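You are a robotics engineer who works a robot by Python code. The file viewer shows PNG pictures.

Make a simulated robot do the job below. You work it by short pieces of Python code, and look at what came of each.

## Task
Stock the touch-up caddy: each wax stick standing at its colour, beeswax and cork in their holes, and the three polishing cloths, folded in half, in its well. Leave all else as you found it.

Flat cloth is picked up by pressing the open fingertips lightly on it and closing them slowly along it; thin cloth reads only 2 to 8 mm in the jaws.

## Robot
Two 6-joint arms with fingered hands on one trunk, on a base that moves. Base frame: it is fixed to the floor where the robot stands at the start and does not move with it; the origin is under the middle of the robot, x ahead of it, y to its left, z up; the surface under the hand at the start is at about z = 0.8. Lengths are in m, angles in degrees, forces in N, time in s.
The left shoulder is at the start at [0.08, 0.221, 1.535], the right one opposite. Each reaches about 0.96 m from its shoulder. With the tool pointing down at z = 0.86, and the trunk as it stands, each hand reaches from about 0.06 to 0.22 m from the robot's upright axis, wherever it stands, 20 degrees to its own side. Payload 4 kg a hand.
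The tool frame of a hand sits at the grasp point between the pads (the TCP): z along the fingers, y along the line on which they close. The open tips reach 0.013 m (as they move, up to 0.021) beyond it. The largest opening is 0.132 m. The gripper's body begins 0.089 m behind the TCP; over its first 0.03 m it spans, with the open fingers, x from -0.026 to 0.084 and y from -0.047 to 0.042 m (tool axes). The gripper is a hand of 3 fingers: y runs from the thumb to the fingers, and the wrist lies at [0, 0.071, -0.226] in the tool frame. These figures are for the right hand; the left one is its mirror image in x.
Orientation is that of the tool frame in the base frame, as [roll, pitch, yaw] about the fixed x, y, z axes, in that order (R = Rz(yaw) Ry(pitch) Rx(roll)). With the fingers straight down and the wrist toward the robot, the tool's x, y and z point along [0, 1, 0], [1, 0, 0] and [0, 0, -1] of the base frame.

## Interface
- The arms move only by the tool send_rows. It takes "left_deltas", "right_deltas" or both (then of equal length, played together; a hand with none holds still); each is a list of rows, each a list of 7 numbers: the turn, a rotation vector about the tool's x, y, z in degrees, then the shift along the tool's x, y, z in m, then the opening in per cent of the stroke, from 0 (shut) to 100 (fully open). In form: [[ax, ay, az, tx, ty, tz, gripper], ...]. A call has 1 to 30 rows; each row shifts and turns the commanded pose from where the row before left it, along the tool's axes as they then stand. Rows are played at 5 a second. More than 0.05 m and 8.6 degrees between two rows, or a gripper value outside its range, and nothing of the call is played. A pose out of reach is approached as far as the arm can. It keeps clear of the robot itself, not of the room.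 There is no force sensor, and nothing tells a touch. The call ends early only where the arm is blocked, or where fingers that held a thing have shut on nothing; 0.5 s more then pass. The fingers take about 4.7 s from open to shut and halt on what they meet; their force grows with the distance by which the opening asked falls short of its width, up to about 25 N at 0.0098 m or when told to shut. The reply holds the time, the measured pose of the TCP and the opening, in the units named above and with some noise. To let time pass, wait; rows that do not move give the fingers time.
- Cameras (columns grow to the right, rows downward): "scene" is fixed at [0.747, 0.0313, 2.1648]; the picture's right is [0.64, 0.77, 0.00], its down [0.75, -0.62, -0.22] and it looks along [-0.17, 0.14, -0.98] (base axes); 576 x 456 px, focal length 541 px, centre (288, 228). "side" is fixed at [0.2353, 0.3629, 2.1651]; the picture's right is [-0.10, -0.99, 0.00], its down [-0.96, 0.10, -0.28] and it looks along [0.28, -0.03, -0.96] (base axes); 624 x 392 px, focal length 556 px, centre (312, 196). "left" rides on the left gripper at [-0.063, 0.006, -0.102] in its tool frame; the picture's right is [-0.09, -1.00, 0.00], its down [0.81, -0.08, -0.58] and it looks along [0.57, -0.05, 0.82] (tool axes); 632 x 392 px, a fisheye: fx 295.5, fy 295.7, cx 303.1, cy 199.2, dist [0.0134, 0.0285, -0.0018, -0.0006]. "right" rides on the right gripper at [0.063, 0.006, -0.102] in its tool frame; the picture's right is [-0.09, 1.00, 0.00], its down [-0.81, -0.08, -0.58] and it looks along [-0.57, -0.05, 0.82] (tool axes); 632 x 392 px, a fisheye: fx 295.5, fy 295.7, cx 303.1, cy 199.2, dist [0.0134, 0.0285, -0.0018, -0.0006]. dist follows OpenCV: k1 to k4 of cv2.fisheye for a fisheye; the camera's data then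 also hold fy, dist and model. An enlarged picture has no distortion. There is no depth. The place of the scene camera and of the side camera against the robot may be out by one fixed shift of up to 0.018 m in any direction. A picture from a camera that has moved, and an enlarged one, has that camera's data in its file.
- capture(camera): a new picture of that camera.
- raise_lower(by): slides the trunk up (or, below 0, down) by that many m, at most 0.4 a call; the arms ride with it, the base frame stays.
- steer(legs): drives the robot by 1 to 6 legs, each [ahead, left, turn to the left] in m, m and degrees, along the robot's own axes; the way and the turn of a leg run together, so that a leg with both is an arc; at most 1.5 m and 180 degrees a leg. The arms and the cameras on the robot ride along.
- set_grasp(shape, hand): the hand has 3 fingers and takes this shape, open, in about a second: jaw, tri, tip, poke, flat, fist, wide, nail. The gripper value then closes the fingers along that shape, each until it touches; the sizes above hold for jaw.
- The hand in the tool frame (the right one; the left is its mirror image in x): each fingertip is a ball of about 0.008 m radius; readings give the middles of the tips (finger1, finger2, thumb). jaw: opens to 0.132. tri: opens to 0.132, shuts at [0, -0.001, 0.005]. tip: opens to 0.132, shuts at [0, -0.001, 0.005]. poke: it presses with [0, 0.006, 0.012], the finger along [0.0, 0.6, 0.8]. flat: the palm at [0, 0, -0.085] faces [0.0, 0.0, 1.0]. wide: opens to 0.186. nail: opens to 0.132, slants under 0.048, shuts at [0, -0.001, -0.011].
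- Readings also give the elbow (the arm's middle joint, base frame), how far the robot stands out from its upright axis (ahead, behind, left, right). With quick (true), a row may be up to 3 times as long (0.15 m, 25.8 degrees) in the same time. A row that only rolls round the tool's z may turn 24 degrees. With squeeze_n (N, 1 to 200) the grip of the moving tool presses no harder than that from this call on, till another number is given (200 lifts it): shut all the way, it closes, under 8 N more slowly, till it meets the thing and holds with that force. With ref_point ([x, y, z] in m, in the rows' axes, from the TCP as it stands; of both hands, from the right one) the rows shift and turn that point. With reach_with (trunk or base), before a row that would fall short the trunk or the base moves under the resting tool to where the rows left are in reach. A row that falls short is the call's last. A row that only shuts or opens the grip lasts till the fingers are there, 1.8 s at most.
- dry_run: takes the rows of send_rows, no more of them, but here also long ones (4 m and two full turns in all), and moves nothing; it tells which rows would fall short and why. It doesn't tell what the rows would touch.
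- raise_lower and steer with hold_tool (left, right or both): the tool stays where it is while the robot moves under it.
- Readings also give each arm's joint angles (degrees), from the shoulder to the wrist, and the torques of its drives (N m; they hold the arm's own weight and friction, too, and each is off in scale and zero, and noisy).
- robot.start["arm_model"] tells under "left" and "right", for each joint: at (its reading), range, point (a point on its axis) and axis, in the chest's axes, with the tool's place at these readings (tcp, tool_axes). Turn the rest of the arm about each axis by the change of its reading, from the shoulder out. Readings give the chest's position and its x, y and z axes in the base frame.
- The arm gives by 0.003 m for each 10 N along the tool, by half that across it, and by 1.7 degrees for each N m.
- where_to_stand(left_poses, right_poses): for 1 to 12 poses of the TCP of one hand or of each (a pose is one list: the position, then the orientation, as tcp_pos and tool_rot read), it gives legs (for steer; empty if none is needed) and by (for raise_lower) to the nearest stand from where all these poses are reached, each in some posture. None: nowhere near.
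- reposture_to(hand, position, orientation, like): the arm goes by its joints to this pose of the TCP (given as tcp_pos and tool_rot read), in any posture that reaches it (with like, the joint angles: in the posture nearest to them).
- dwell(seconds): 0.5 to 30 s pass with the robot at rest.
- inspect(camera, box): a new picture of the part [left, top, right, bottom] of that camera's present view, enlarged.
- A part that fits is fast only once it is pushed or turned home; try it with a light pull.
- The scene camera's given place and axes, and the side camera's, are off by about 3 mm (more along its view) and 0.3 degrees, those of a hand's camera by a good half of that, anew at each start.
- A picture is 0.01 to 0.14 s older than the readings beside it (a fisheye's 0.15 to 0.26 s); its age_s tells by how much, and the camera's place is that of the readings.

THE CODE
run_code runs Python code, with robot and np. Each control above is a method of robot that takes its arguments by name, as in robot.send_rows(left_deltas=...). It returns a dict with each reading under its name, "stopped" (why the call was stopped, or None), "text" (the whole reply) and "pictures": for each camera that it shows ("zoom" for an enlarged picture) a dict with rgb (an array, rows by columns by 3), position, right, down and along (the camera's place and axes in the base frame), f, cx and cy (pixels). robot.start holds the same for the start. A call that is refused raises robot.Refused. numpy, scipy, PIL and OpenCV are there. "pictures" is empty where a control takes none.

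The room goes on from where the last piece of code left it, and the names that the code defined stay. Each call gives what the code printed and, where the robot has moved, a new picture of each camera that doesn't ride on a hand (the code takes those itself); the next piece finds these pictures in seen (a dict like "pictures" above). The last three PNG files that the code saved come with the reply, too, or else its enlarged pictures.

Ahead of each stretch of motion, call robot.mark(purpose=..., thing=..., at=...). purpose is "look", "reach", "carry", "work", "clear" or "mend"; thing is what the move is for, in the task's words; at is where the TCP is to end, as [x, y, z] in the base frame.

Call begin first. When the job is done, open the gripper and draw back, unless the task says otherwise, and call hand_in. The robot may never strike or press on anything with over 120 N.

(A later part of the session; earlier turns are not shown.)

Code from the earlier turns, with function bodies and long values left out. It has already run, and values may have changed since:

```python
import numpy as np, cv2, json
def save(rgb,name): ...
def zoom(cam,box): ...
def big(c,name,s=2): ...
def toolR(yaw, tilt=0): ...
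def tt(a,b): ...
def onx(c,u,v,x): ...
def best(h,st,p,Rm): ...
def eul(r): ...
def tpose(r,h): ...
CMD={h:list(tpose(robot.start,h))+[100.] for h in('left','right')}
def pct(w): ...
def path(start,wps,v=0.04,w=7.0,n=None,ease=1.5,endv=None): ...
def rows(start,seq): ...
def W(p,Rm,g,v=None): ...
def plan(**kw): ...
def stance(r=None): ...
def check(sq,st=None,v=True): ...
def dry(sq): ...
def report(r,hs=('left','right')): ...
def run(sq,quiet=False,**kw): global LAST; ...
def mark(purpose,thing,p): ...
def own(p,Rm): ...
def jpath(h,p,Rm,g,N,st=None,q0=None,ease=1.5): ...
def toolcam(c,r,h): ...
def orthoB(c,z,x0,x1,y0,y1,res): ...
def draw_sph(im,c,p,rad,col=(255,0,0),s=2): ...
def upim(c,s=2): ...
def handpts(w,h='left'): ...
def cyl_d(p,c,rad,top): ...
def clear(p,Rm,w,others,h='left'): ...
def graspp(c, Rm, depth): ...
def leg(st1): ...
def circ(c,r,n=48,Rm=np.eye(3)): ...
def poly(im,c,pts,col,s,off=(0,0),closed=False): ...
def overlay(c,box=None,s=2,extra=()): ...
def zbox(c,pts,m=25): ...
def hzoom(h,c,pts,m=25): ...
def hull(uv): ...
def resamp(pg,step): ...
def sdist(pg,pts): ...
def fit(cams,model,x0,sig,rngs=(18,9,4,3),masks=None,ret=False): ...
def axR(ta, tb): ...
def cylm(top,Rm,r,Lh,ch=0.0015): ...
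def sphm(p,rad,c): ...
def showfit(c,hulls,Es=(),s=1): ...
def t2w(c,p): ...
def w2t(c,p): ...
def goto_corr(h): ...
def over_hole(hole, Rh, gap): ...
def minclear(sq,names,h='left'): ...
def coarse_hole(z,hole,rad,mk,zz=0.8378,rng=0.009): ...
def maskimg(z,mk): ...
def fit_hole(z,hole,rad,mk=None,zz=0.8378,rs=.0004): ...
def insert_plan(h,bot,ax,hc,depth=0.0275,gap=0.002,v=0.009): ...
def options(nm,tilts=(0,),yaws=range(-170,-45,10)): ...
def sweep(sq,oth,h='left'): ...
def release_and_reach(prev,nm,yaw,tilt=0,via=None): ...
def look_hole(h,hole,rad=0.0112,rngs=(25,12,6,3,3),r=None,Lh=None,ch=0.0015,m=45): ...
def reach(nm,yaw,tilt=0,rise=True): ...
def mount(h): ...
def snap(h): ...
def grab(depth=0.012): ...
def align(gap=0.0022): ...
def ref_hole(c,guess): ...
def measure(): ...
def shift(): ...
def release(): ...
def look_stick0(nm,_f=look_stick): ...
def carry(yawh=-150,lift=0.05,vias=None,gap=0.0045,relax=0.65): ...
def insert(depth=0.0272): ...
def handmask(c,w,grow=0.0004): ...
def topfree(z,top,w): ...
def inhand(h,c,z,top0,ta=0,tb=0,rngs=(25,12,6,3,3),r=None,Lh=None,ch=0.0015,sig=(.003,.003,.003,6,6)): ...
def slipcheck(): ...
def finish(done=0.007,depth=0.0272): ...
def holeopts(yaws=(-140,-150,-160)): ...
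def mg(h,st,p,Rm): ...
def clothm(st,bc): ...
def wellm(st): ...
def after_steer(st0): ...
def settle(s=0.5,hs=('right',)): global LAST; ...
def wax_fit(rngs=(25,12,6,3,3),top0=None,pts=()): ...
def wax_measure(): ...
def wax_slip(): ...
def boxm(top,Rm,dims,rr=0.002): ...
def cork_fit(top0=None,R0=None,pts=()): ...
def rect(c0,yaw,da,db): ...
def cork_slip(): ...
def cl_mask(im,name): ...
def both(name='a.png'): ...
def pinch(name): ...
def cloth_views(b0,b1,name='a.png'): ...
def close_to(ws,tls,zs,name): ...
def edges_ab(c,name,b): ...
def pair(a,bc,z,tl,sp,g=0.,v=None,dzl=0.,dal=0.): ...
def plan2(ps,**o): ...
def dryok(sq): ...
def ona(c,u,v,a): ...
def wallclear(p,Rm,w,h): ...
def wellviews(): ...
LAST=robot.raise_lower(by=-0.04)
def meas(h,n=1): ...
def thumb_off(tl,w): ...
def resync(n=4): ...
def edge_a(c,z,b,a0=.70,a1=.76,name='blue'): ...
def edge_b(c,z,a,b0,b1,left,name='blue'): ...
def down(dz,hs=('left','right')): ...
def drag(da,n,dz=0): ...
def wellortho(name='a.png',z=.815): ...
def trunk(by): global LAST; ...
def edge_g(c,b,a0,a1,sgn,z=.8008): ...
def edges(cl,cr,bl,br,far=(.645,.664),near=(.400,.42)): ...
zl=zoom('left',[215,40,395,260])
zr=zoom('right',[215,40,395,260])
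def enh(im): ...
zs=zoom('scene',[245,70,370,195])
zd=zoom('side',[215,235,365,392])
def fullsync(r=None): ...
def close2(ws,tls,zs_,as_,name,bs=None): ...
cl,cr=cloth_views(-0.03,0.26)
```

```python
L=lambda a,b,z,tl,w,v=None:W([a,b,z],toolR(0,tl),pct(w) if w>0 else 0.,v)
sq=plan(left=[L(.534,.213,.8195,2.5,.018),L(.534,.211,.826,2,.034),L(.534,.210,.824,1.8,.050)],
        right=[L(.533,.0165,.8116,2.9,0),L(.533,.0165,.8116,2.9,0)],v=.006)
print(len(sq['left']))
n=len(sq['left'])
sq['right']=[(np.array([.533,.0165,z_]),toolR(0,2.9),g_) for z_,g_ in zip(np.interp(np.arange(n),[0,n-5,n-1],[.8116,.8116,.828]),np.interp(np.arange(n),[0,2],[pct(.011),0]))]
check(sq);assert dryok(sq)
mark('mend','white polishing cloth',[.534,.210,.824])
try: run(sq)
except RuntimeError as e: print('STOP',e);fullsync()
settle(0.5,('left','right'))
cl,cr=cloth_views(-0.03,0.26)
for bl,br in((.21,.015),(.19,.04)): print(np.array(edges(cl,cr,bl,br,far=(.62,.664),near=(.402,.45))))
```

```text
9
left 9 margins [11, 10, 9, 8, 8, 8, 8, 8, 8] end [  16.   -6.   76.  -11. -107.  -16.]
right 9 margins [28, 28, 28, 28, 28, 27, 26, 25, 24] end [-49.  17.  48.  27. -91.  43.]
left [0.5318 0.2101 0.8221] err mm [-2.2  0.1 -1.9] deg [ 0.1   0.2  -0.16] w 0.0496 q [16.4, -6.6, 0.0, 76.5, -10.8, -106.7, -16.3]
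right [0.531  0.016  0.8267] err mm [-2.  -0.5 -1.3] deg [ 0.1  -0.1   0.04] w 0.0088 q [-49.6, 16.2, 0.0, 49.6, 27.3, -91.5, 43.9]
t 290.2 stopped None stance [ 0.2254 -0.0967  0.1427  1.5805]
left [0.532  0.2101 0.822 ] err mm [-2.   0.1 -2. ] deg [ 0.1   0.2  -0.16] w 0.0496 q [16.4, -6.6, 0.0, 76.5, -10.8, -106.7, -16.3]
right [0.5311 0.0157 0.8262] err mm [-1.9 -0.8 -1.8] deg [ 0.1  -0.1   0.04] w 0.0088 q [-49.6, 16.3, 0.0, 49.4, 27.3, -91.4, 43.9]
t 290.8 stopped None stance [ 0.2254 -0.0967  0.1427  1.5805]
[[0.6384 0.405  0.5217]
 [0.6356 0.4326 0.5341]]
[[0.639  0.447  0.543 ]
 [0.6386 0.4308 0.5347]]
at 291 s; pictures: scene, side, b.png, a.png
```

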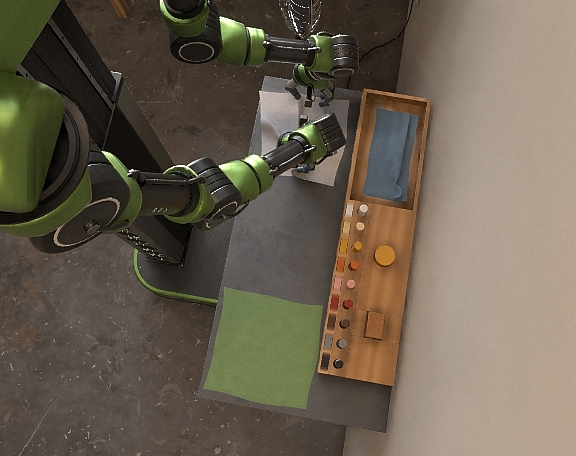

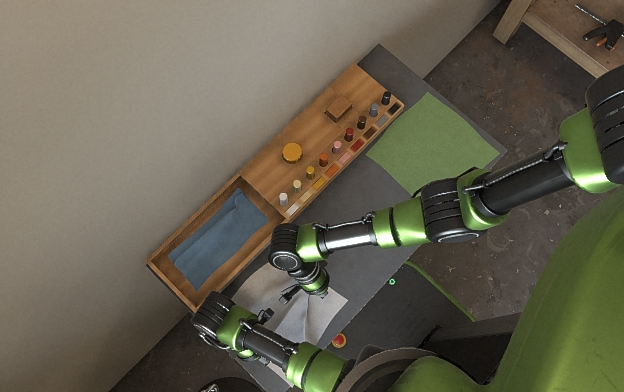

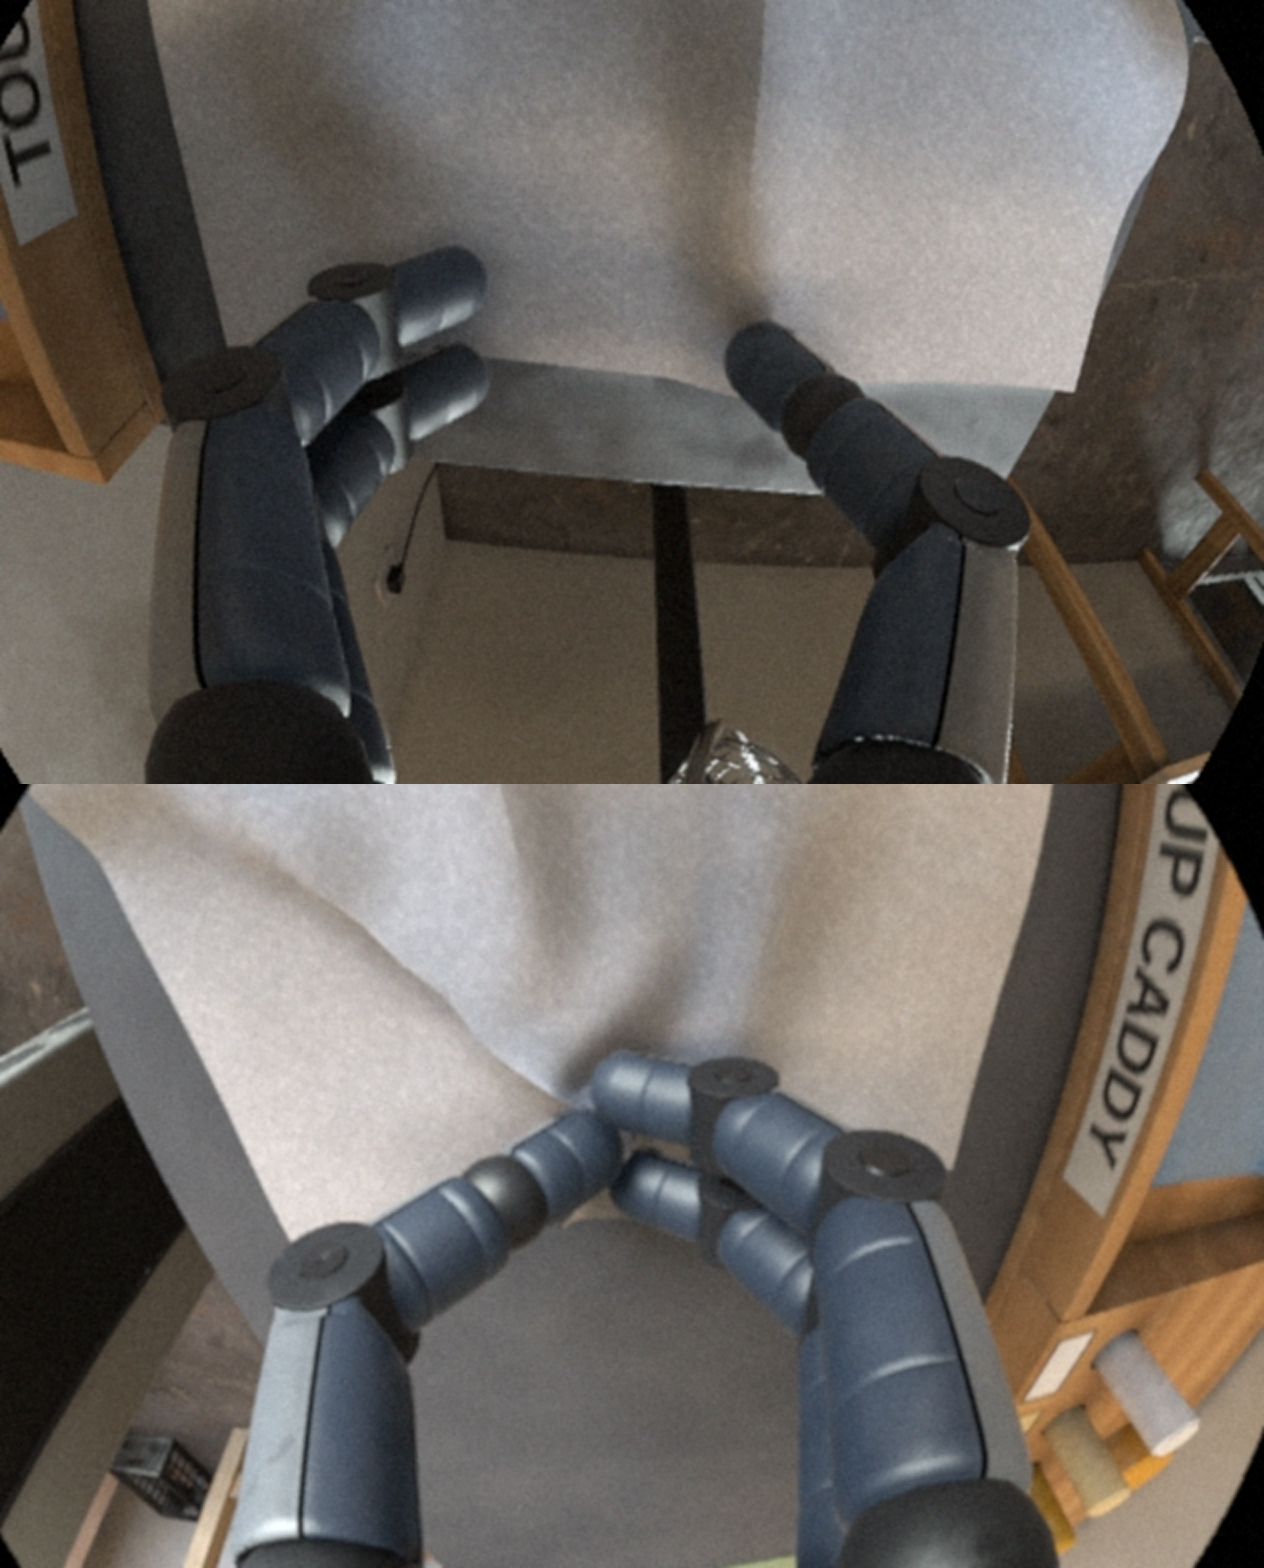

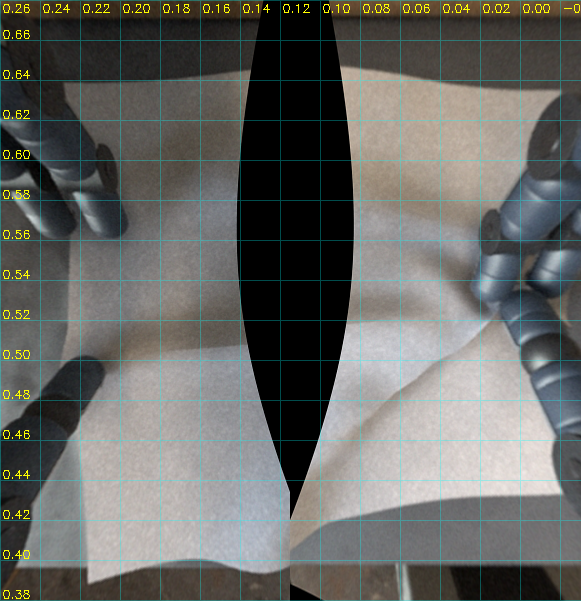

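```python
resync()
sq=plan(left=[L(.516,.202,.828,2,.046),L(.512,.200,.820,2,.043,.006),L(.512,.200,.8128,2,.043,.003)],v=.012);check(sq);assert dryok(sq)
mark('reach','white polishing cloth',[.512,.200,.8128]);run(sq)
def close1(h,ws,tls,zs_,a,b,name):
    sq={h:[(np.array([a,b,z_]),toolR(0,t_),pct(w) if w>0 else 0.) for w,t_,z_ in zip(ws,tls,zs_)]}
    mark('work',name+' polishing cloth',sq[h][-1][0])
    try: run(sq)
    except RuntimeError as e: print('STOP',e);fullsync()
    print(LAST[h+'_fingertips'],LAST[h+'_joint torques'])
close1('left',[.0395,.036,.0325,.029,.0255],[2.2,2.3,2.4,2.5,2.6],[.8127,.8125,.8123,.812,.8117],.512,.200,'white')
settle(0.5,('left','right'))
cl,cr=cloth_views(-0.03,0.26)
```

```text
left 8 margins [8, 8, 8, 9, 9, 10, 10, 10] end [  16.   -9.   76.  -10. -105.  -15.]
left [0.512  0.1999 0.8155] err mm [ 0.  -0.1  2.7] deg [ 0.1   0.3  -0.16] w 0.0415 q [15.6, -9.4, 0.0, 77.8, -10.2, -105.3, -15.2]
t 292.9 stopped None stance [ 0.2254 -0.0967  0.1427  1.5806]
left [0.5124 0.1994 0.812 ] err mm [ 0.4 -0.6  0.3] deg [-0.2   0.3  -0.16] w 0.0262 q [15.8, -9.5, 0.0, 77.5, -9.9, -104.4, -15.5]
t 294.6 stopped None stance [ 0.2254 -0.0967  0.0427  1.5803]
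[[-0.0117, 0.0132, 0.0033], [0.0126, 0.0138, 0.0032], [-0.0004, -0.0173, 0.0003]] [0.79, 3.05, 0.41, 5.07, -0.11, -0.31, -0.02]
left [0.5141 0.1994 0.815 ] err mm [ 2.1 -0.6  3.3] deg [-0.3   0.1  -0.06] w 0.0238 q [16.0, -9.5, 0.0, 78.0, -9.9, -104.7, -15.7]
right [0.5311 0.0149 0.8261] err mm [-0.  -0.8 -0.1] deg [ 0.1  -0.1   0.04] w 0.0085 q [-49.6, 16.3, 0.0, 49.3, 27.3, -91.3, 43.8]
t 295.1 stopped None stance [ 0.2254 -0.0968  0.0427  1.5807]
at 295 s; pictures: scene, side, b.png, a.png
```

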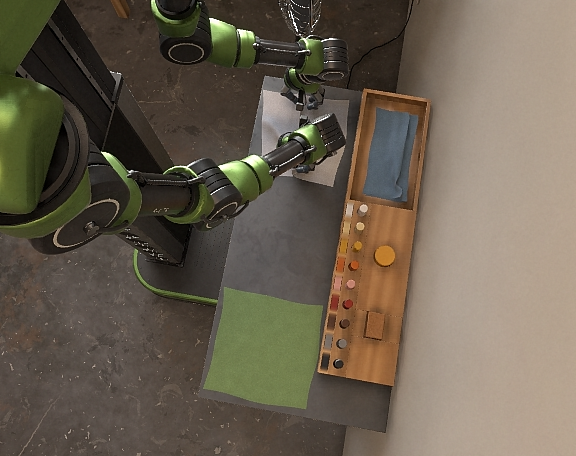

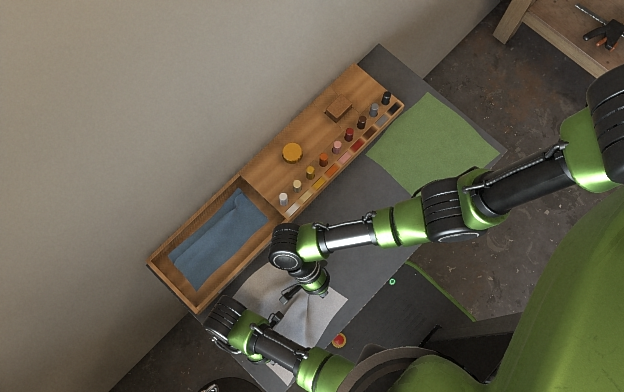

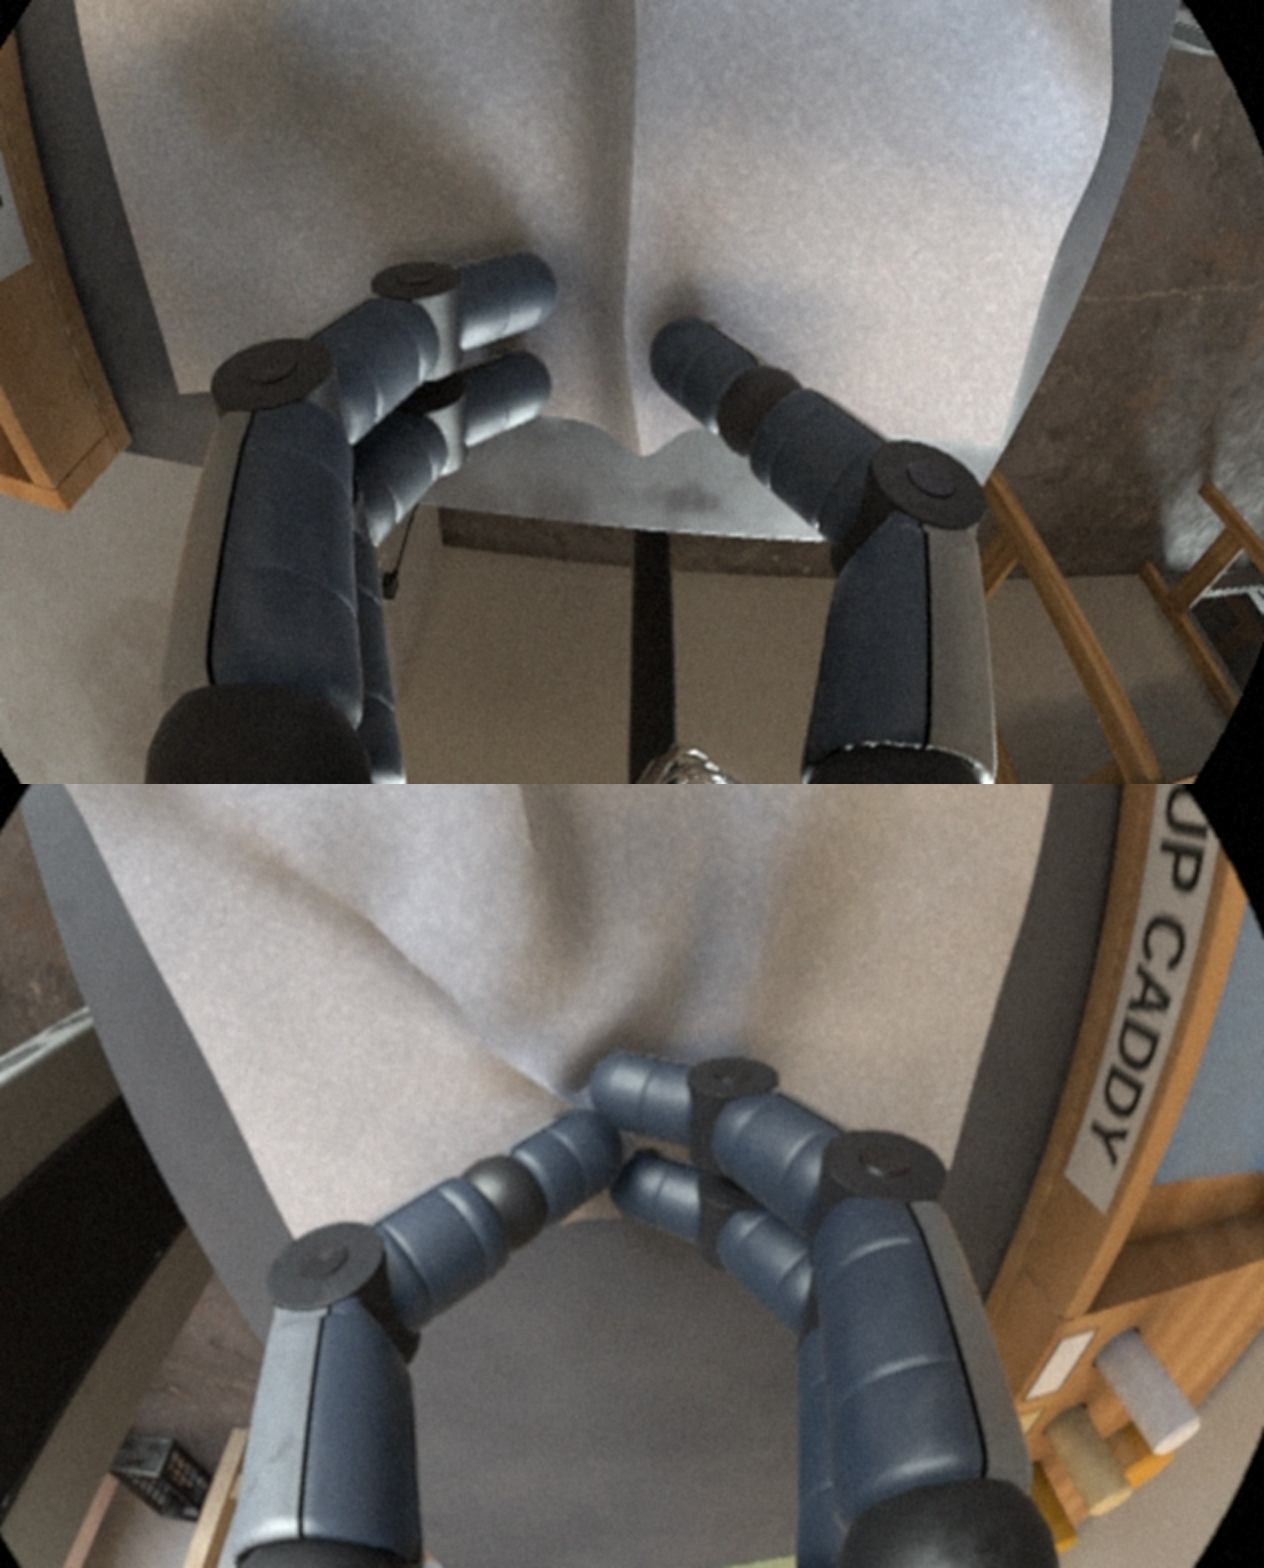

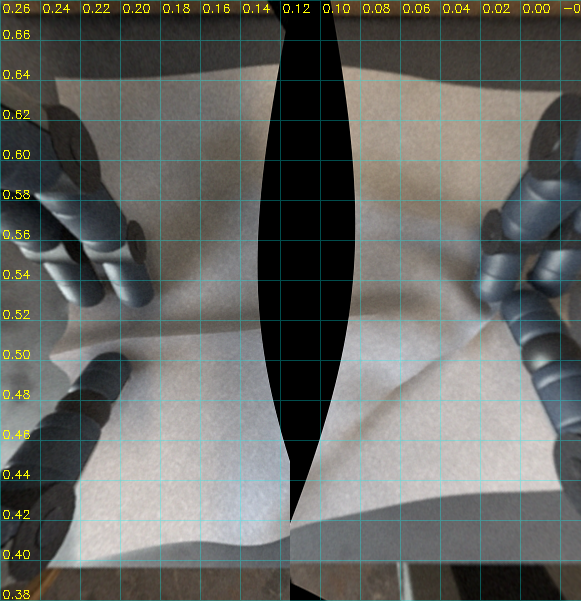

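```python
close1('left',[.0255,.022,.0185,.015,.0115,0,0,0],[0.5,0.4,0.4,0.4,0.5,0.6,0.6,0.6],[.8117,.8115,.8113,.811,.8108,.8106,.8106,.8106],.513,.200,'white')
settle(0.5,('left','right'))
cl,cr=cloth_views(-0.03,0.26)
```

```text
left [0.5129 0.1999 0.8122] err mm [-0.1 -0.1  1.6] deg [-0.2   0.2  -0.06] w 0.0102 q [15.5, -8.0, 0.0, 75.7, -10.2, -105.9, -15.1]
t 297.6 stopped None stance [ 0.2254 -0.0967  0.1427  1.5806]
[[-0.012, 0.0092, 0.0037], [0.0123, 0.0085, 0.0031], [-0.0003, -0.0055, 0.0002]] [0.22, 3.76, 0.26, 4.93, -0.28, -0.06, 0.09]
left [0.5129 0.1999 0.8122] err mm [-0.1 -0.1  1.6] deg [-0.1   0.2  -0.06] w 0.0102 q [15.5, -8.0, 0.0, 75.7, -10.2, -105.9, -15.1]
right [0.5309 0.0155 0.8262] err mm [-0.2 -0.2  0. ] deg [ 0.1  -0.1   0.04] w 0.0085 q [-49.6, 16.3, 0.0, 49.3, 27.3, -91.4, 43.8]
t 298.1 stopped None stance [ 0.2254 -0.0967  0.1427  1.5805]
at 298 s; pictures: scene, side, b.png, a.png
```

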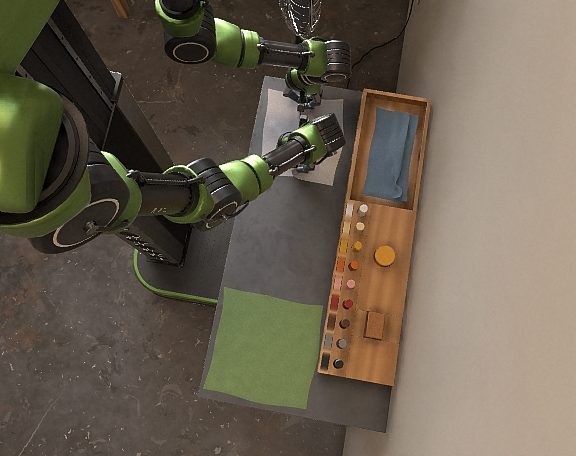

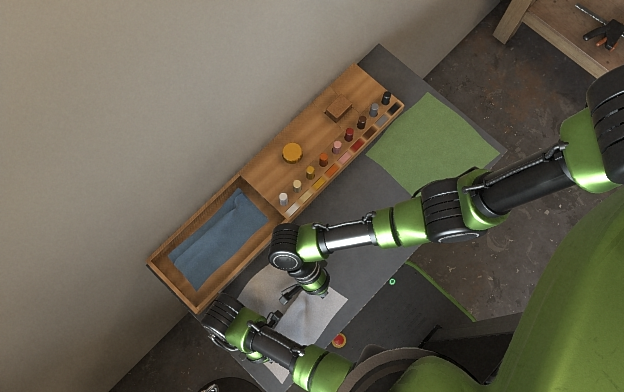

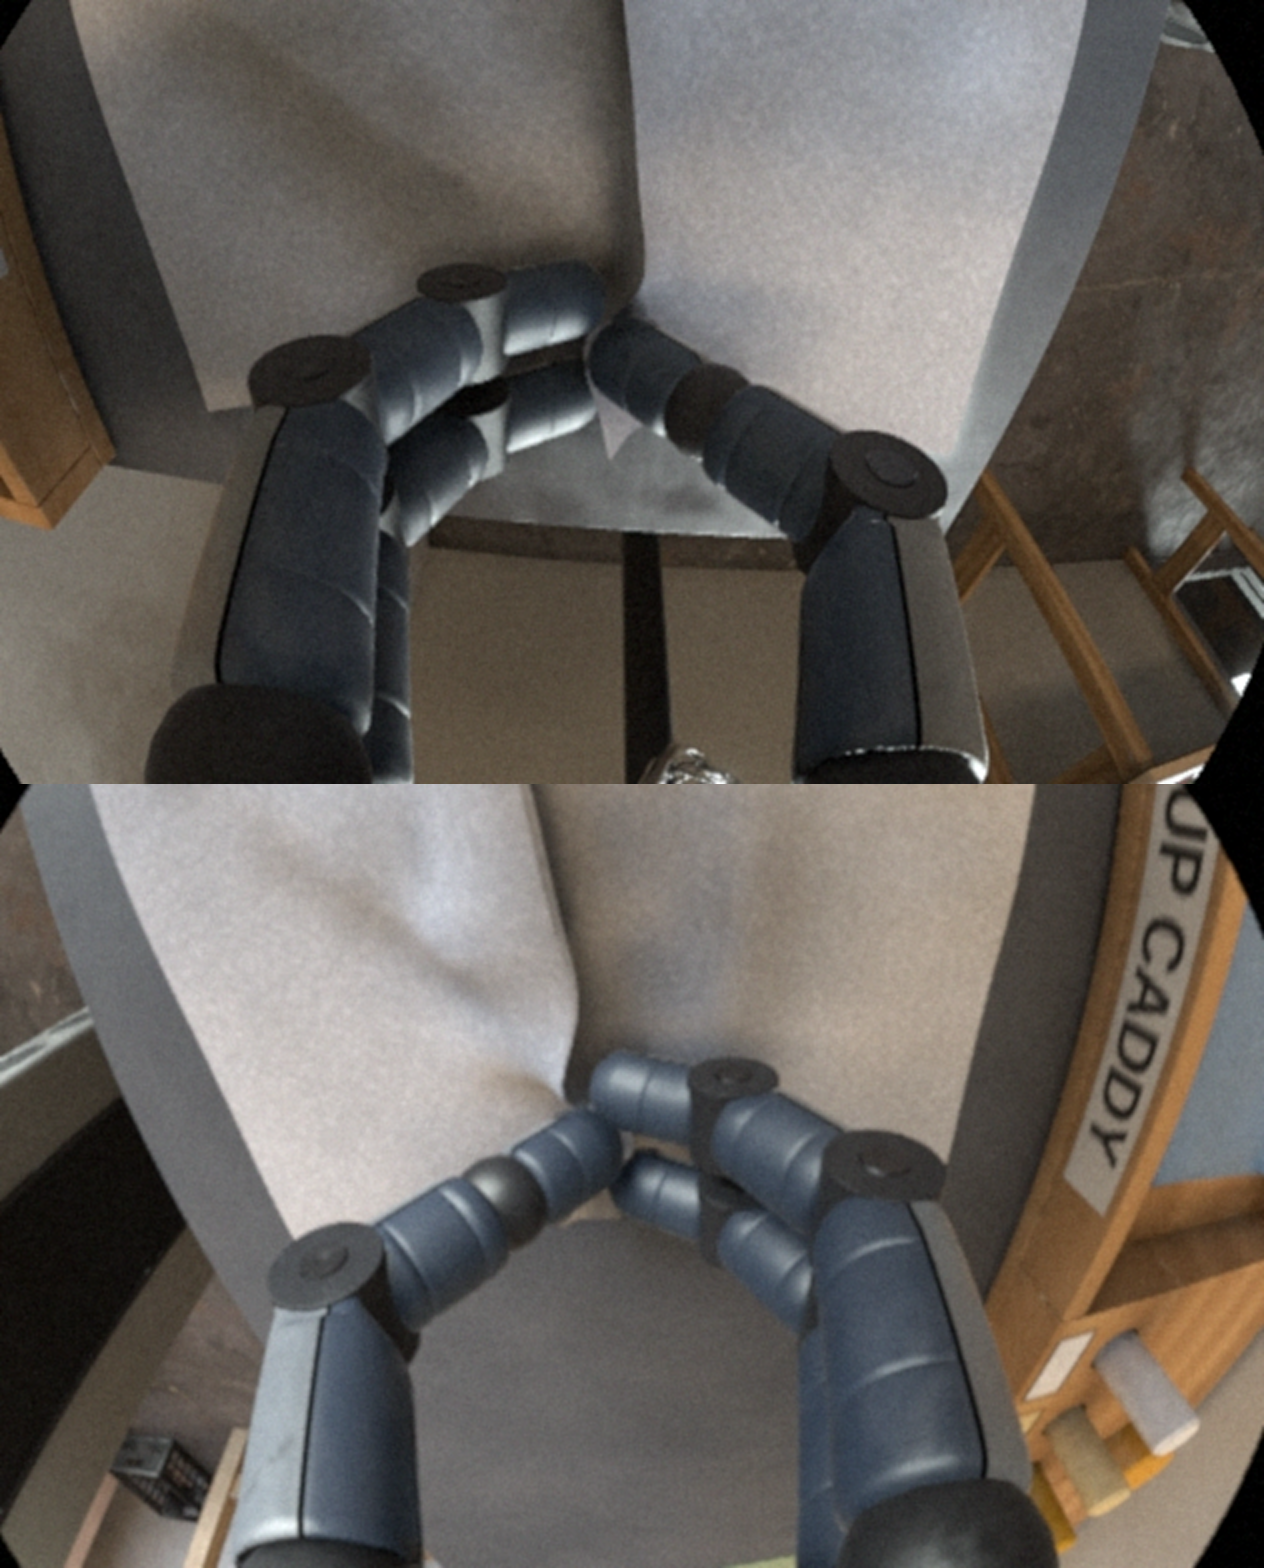

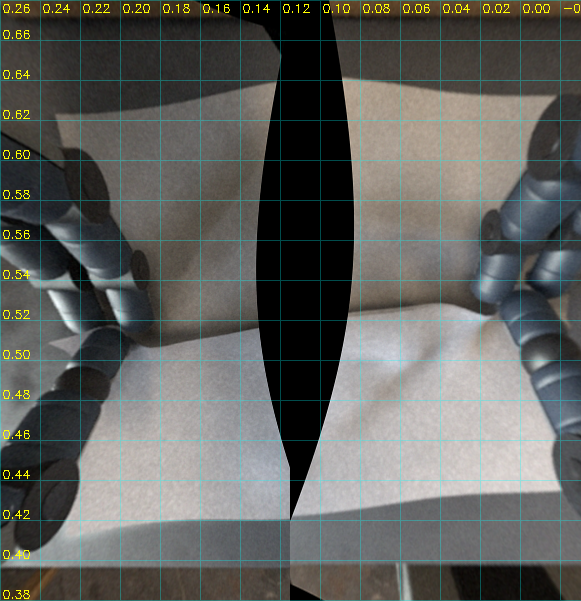

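```python
SP=.186
ps=[pair(.531,.107,.852,13,SP,dal=-.012,dzl=-.004,v=.012),pair(.540,.103,.90,25,SP,dal=-.004),pair(.560,.098,.945,35,SP),pair(.615,.094,.945,35,SP)]
sq=plan2(ps,v=0.02);check(sq);assert dryok(sq)
mark('carry','white polishing cloth',[.615,.094,.945]);run(sq)
settle(0.5,('left','right'))
both('a.png');zs=zoom('scene',[290,65,420,215]);zd=zoom('side',[165,185,335,345]);big(zs,'b.png');big(zd,'c.png')
```

```text
left 13 margins [10, 11, 13, 15, 16, 18, 20, 22, 24, 24, 23, 22, 21] end [ 15. -20. 109.  -1. -94. -15.]
right 13 margins [24, 24, 24, 24, 23, 23, 23, 22, 22, 22, 22, 22, 22] end [-53.   3.  87.   4. -93.  53.]
left hand would fall short: row 8, 9 (row 8: the arm would meet the robot's body; short by 0.01 m and 2.0 degrees; another posture of the arm reaches the last pose; with reach_with the robot looks for a place from which the rows are in reach)
left fingertips at the last pose, as now bent (base frame): [[0.364, 0.537, 0.947], [0.347, 0.555, 0.947], [0.346, 0.537, 0.942]]
right fingertips at the last pose, as now bent (base frame): [[0.466, 0.411, 0.946], [0.482, 0.394, 0.946], [0.466, 0.395, 0.942]]
Traceback (most recent call last):
  File "code110", line 3, in <module>
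    sq=plan2(ps,v=0.02);check(sq);assert dryok(sq)
                                         ~~~~~^^^^
AssertionError
at 298 s; pictures: scene, side
```

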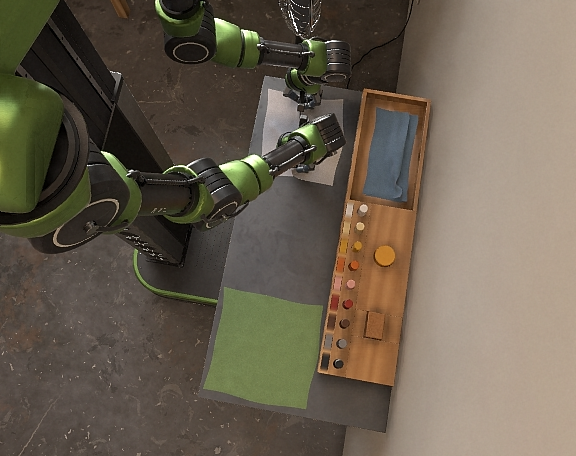

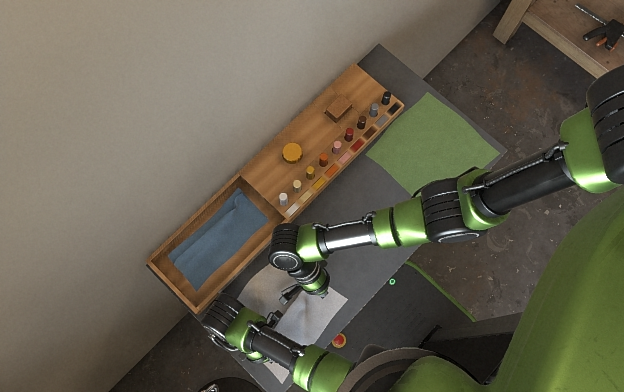

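```python
ps=[pair(.532,.107,.852,12,SP,dal=-.012,dzl=-.004,v=.012),pair(.545,.104,.90,21,SP,dal=-.004),pair(.570,.100,.940,28,SP),pair(.622,.094,.943,33,SP)]
sq=plan2(ps,v=0.02);check(sq);assert dryok(sq)
mark('carry','white polishing cloth',[.622,.094,.943]);run(sq)
settle(0.5,('left','right'))
both('a.png');zs=zoom('scene',[290,65,420,215]);zd=zoom('side',[165,185,335,345]);big(zs,'b.png');big(zd,'c.png')
```

```text
left 13 margins [10, 11, 12, 14, 14, 14, 14, 14, 14, 16, 17, 18, 19] end [ 14. -18. 107.  -2. -96. -14.]
right 13 margins [24, 24, 23, 23, 22, 20, 19, 18, 18, 19, 20, 21, 21] end [-51.   4.  85.   6. -94.  52.]
left [0.622  0.1869 0.9433] err mm [ 0.  -0.1  0.3] deg [-0.2   0.1   0.24] w 0.0082 q [14.0, -18.2, 0.0, 107.8, -1.6, -96.4, -14.0]
right [0.6213 0.0008 0.9429] err mm [-0.7 -0.2 -0.1] deg [ 0.1   0.3  -0.16] w 0.0085 q [-51.6, 4.1, 0.0, 86.0, 5.7, -94.4, 52.2]
t 301.1 stopped None stance [ 0.2254 -0.0967  0.1427  1.5805]
left [0.6222 0.1868 0.9432] err mm [ 0.2 -0.2  0.2] deg [-0.2   0.1   0.24] w 0.0078 q [14.1, -18.1, 0.0, 107.7, -1.6, -96.4, -14.0]
right [0.6216 0.0009 0.943 ] err mm [-0.4 -0.1  0. ] deg [ 0.1   0.2  -0.16] w 0.0085 q [-51.6, 4.1, 0.0, 85.9, 5.7, -94.4, 52.1]
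t 301.6 stopped None stance [ 0.2254 -0.0967  0.1427  1.5805]
at 302 s; pictures: scene, side, a.png, b.png, c.png
```

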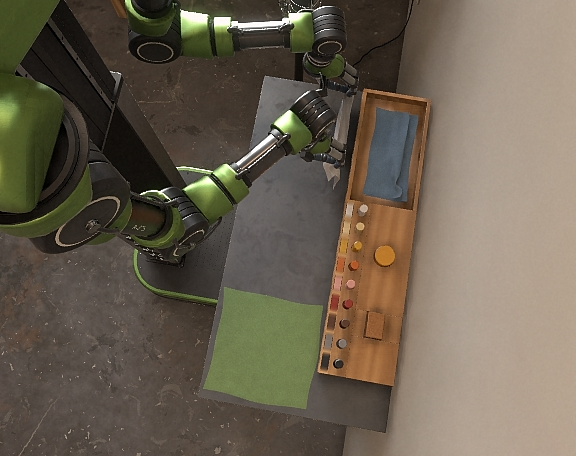

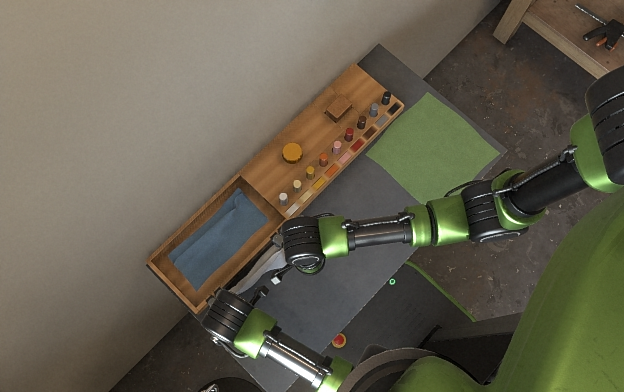

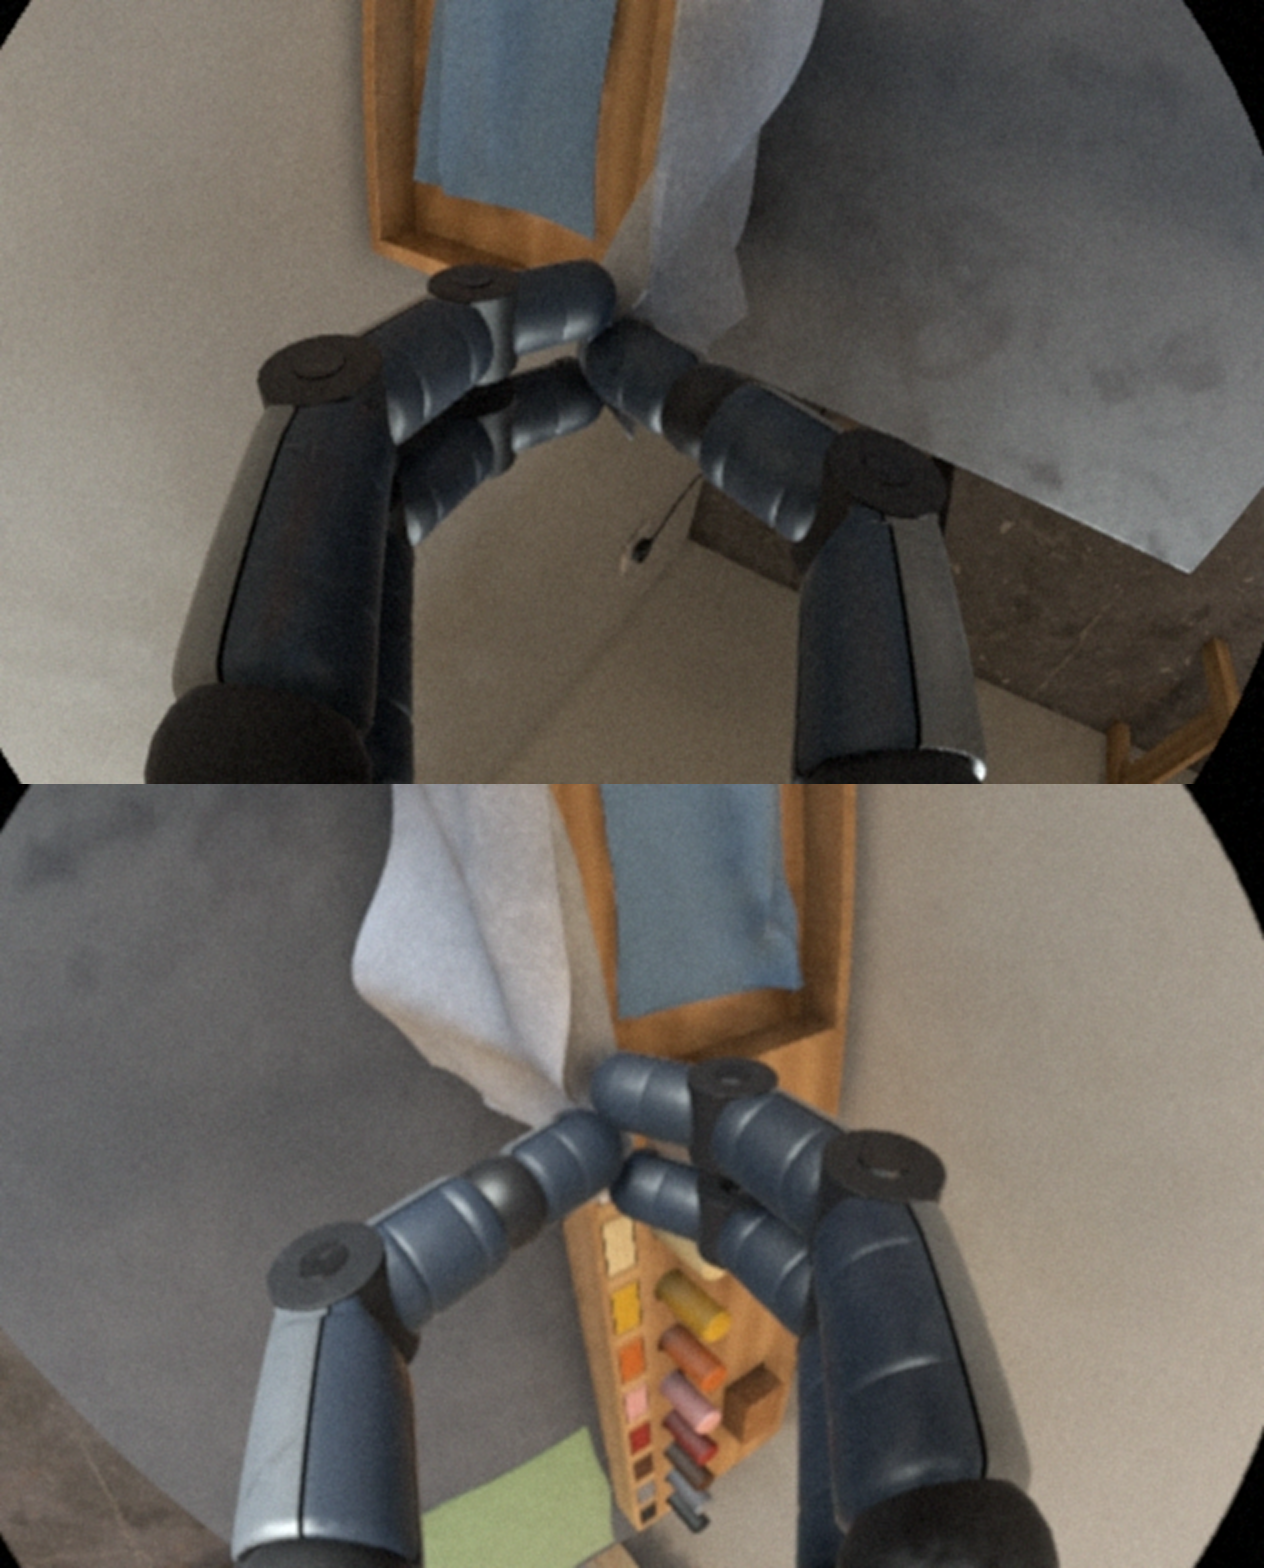

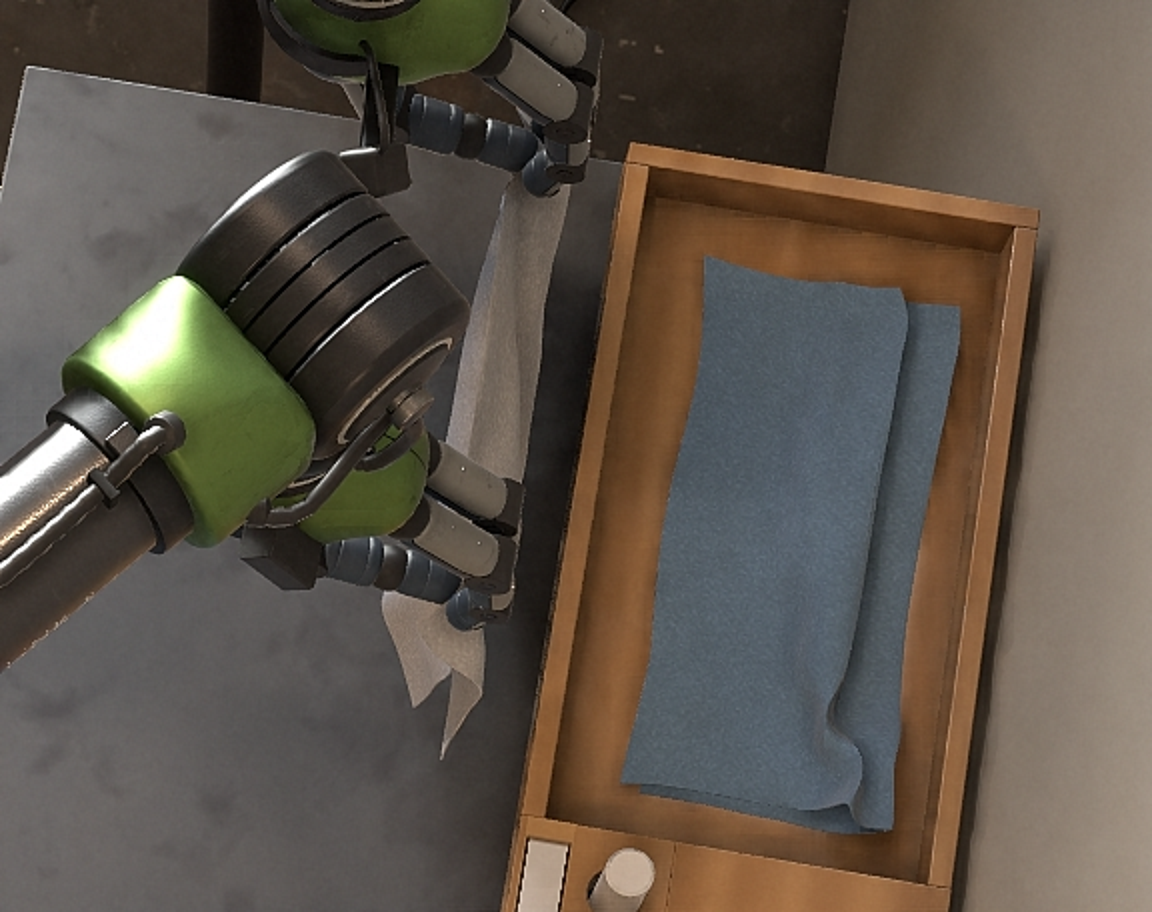

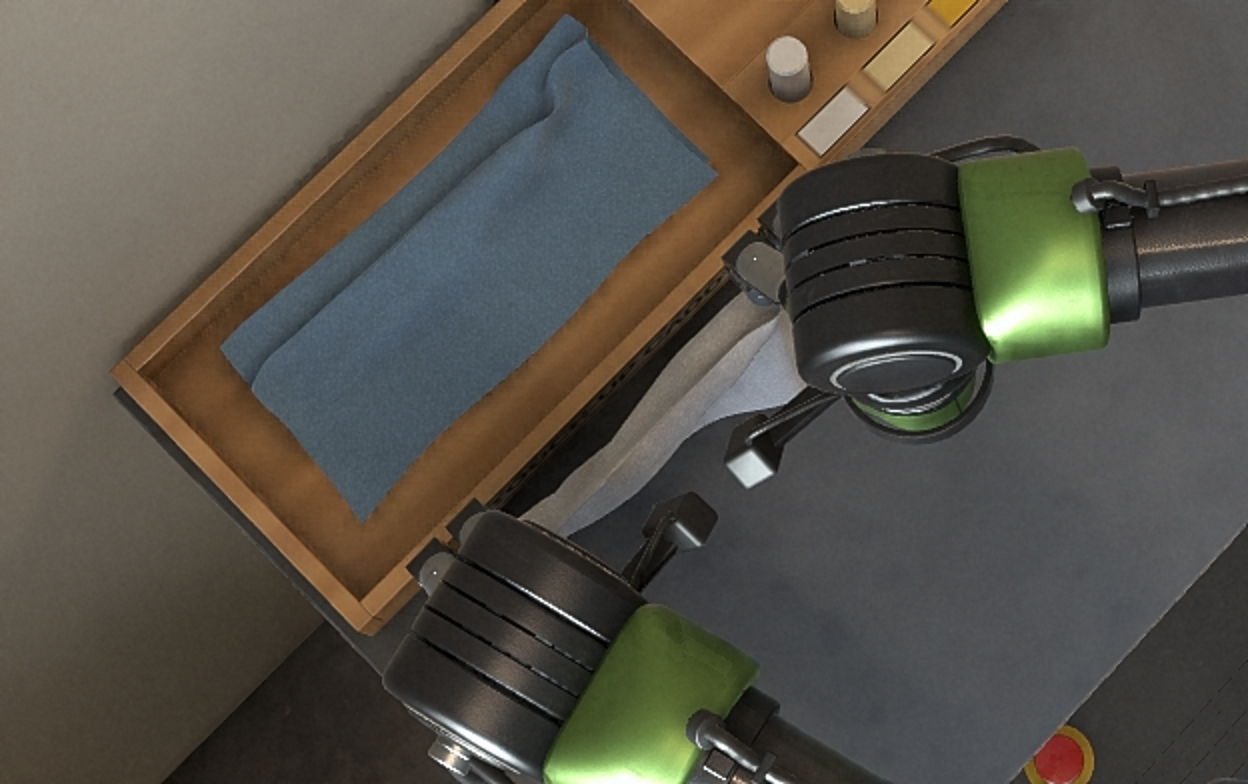

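```python
mark('carry','white polishing cloth',[.797,.093,.85])
LAST=robot.raise_lower(by=-0.045,hold_tool='both');print(LAST['stopped']);report(LAST)
resync();SP=.192
ps2=[pair(.645,.093,.932,35,SP),pair(.675,.093,.917,35,SP),pair(.715,.093,.895,35,SP),pair(.76,.093,.872,35,SP),pair(.797,.093,.851,35,SP)]
sq=plan2(ps2,v=0.013);check(sq);assert dryok(sq)
run(sq);settle(0.5,('left','right'));zs,zd=wellviews()
```

```text
None
left [0.6219 0.1862 0.9435] err mm [-0.1 -0.8  0.5] deg [-0.2   0.1   0.24] w 0.0078 q [13.9, -18.5, 0.0, 115.5, -1.6, -103.8, -14.1]
right [0.6217 0.0011 0.943 ] err mm [-0.3  0.1  0. ] deg [ 0.1   0.2  -0.16] w 0.0085 q [-51.6, 3.8, 0.0, 93.7, 5.8, -101.8, 52.9]
t 303.2 stopped None stance [ 0.2254 -0.0967  0.1427  1.5359]
left 17 margins [12, 14, 15, 16, 17, 17, 18, 19, 20, 21, 22, 24, 25, 26, 28, 29, 30] end [  9.   9.  71.  -1. -85.  -9.]
right 17 margins [14, 16, 17, 18, 19, 21, 22, 24, 25, 27, 28, 30, 32, 35, 37, 40, 38] end [-37.  30.  40.   3. -74.  36.]
left [0.7966 0.1886 0.8501] err mm [-0.4 -0.4 -0.9] deg [-0.2  -0.2   0.14] w 0.0078 q [8.8, 8.2, 0.0, 72.4, -0.6, -85.2, -8.7]
right [ 0.7971 -0.002   0.8514] err mm [0.1 1.  0.4] deg [ 0.2  -0.1   0.24] w 0.0085 q [-36.9, 28.2, 0.0, 43.1, 3.2, -74.9, 35.8]
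t 307.3 stopped None stance [ 0.2254 -0.0967  0.1427  1.5359]
left [0.7969 0.1884 0.8498] err mm [-0.1 -0.6 -1.2] deg [-0.2  -0.2   0.14] w 0.0078 q [8.8, 8.3, 0.0, 72.2, -0.6, -85.1, -8.6]
right [ 0.7975 -0.0019  0.8513] err mm [0.5 1.1 0.3] deg [ 0.2  -0.1   0.24] w 0.0085 q [-36.9, 28.3, 0.0, 43.0, 3.2, -74.9, 35.8]
t 307.9 stopped None stance [ 0.2254 -0.0967  0.1427  1.5359]
at 308 s; pictures: scene, side, a.png, b.png, c.png
```

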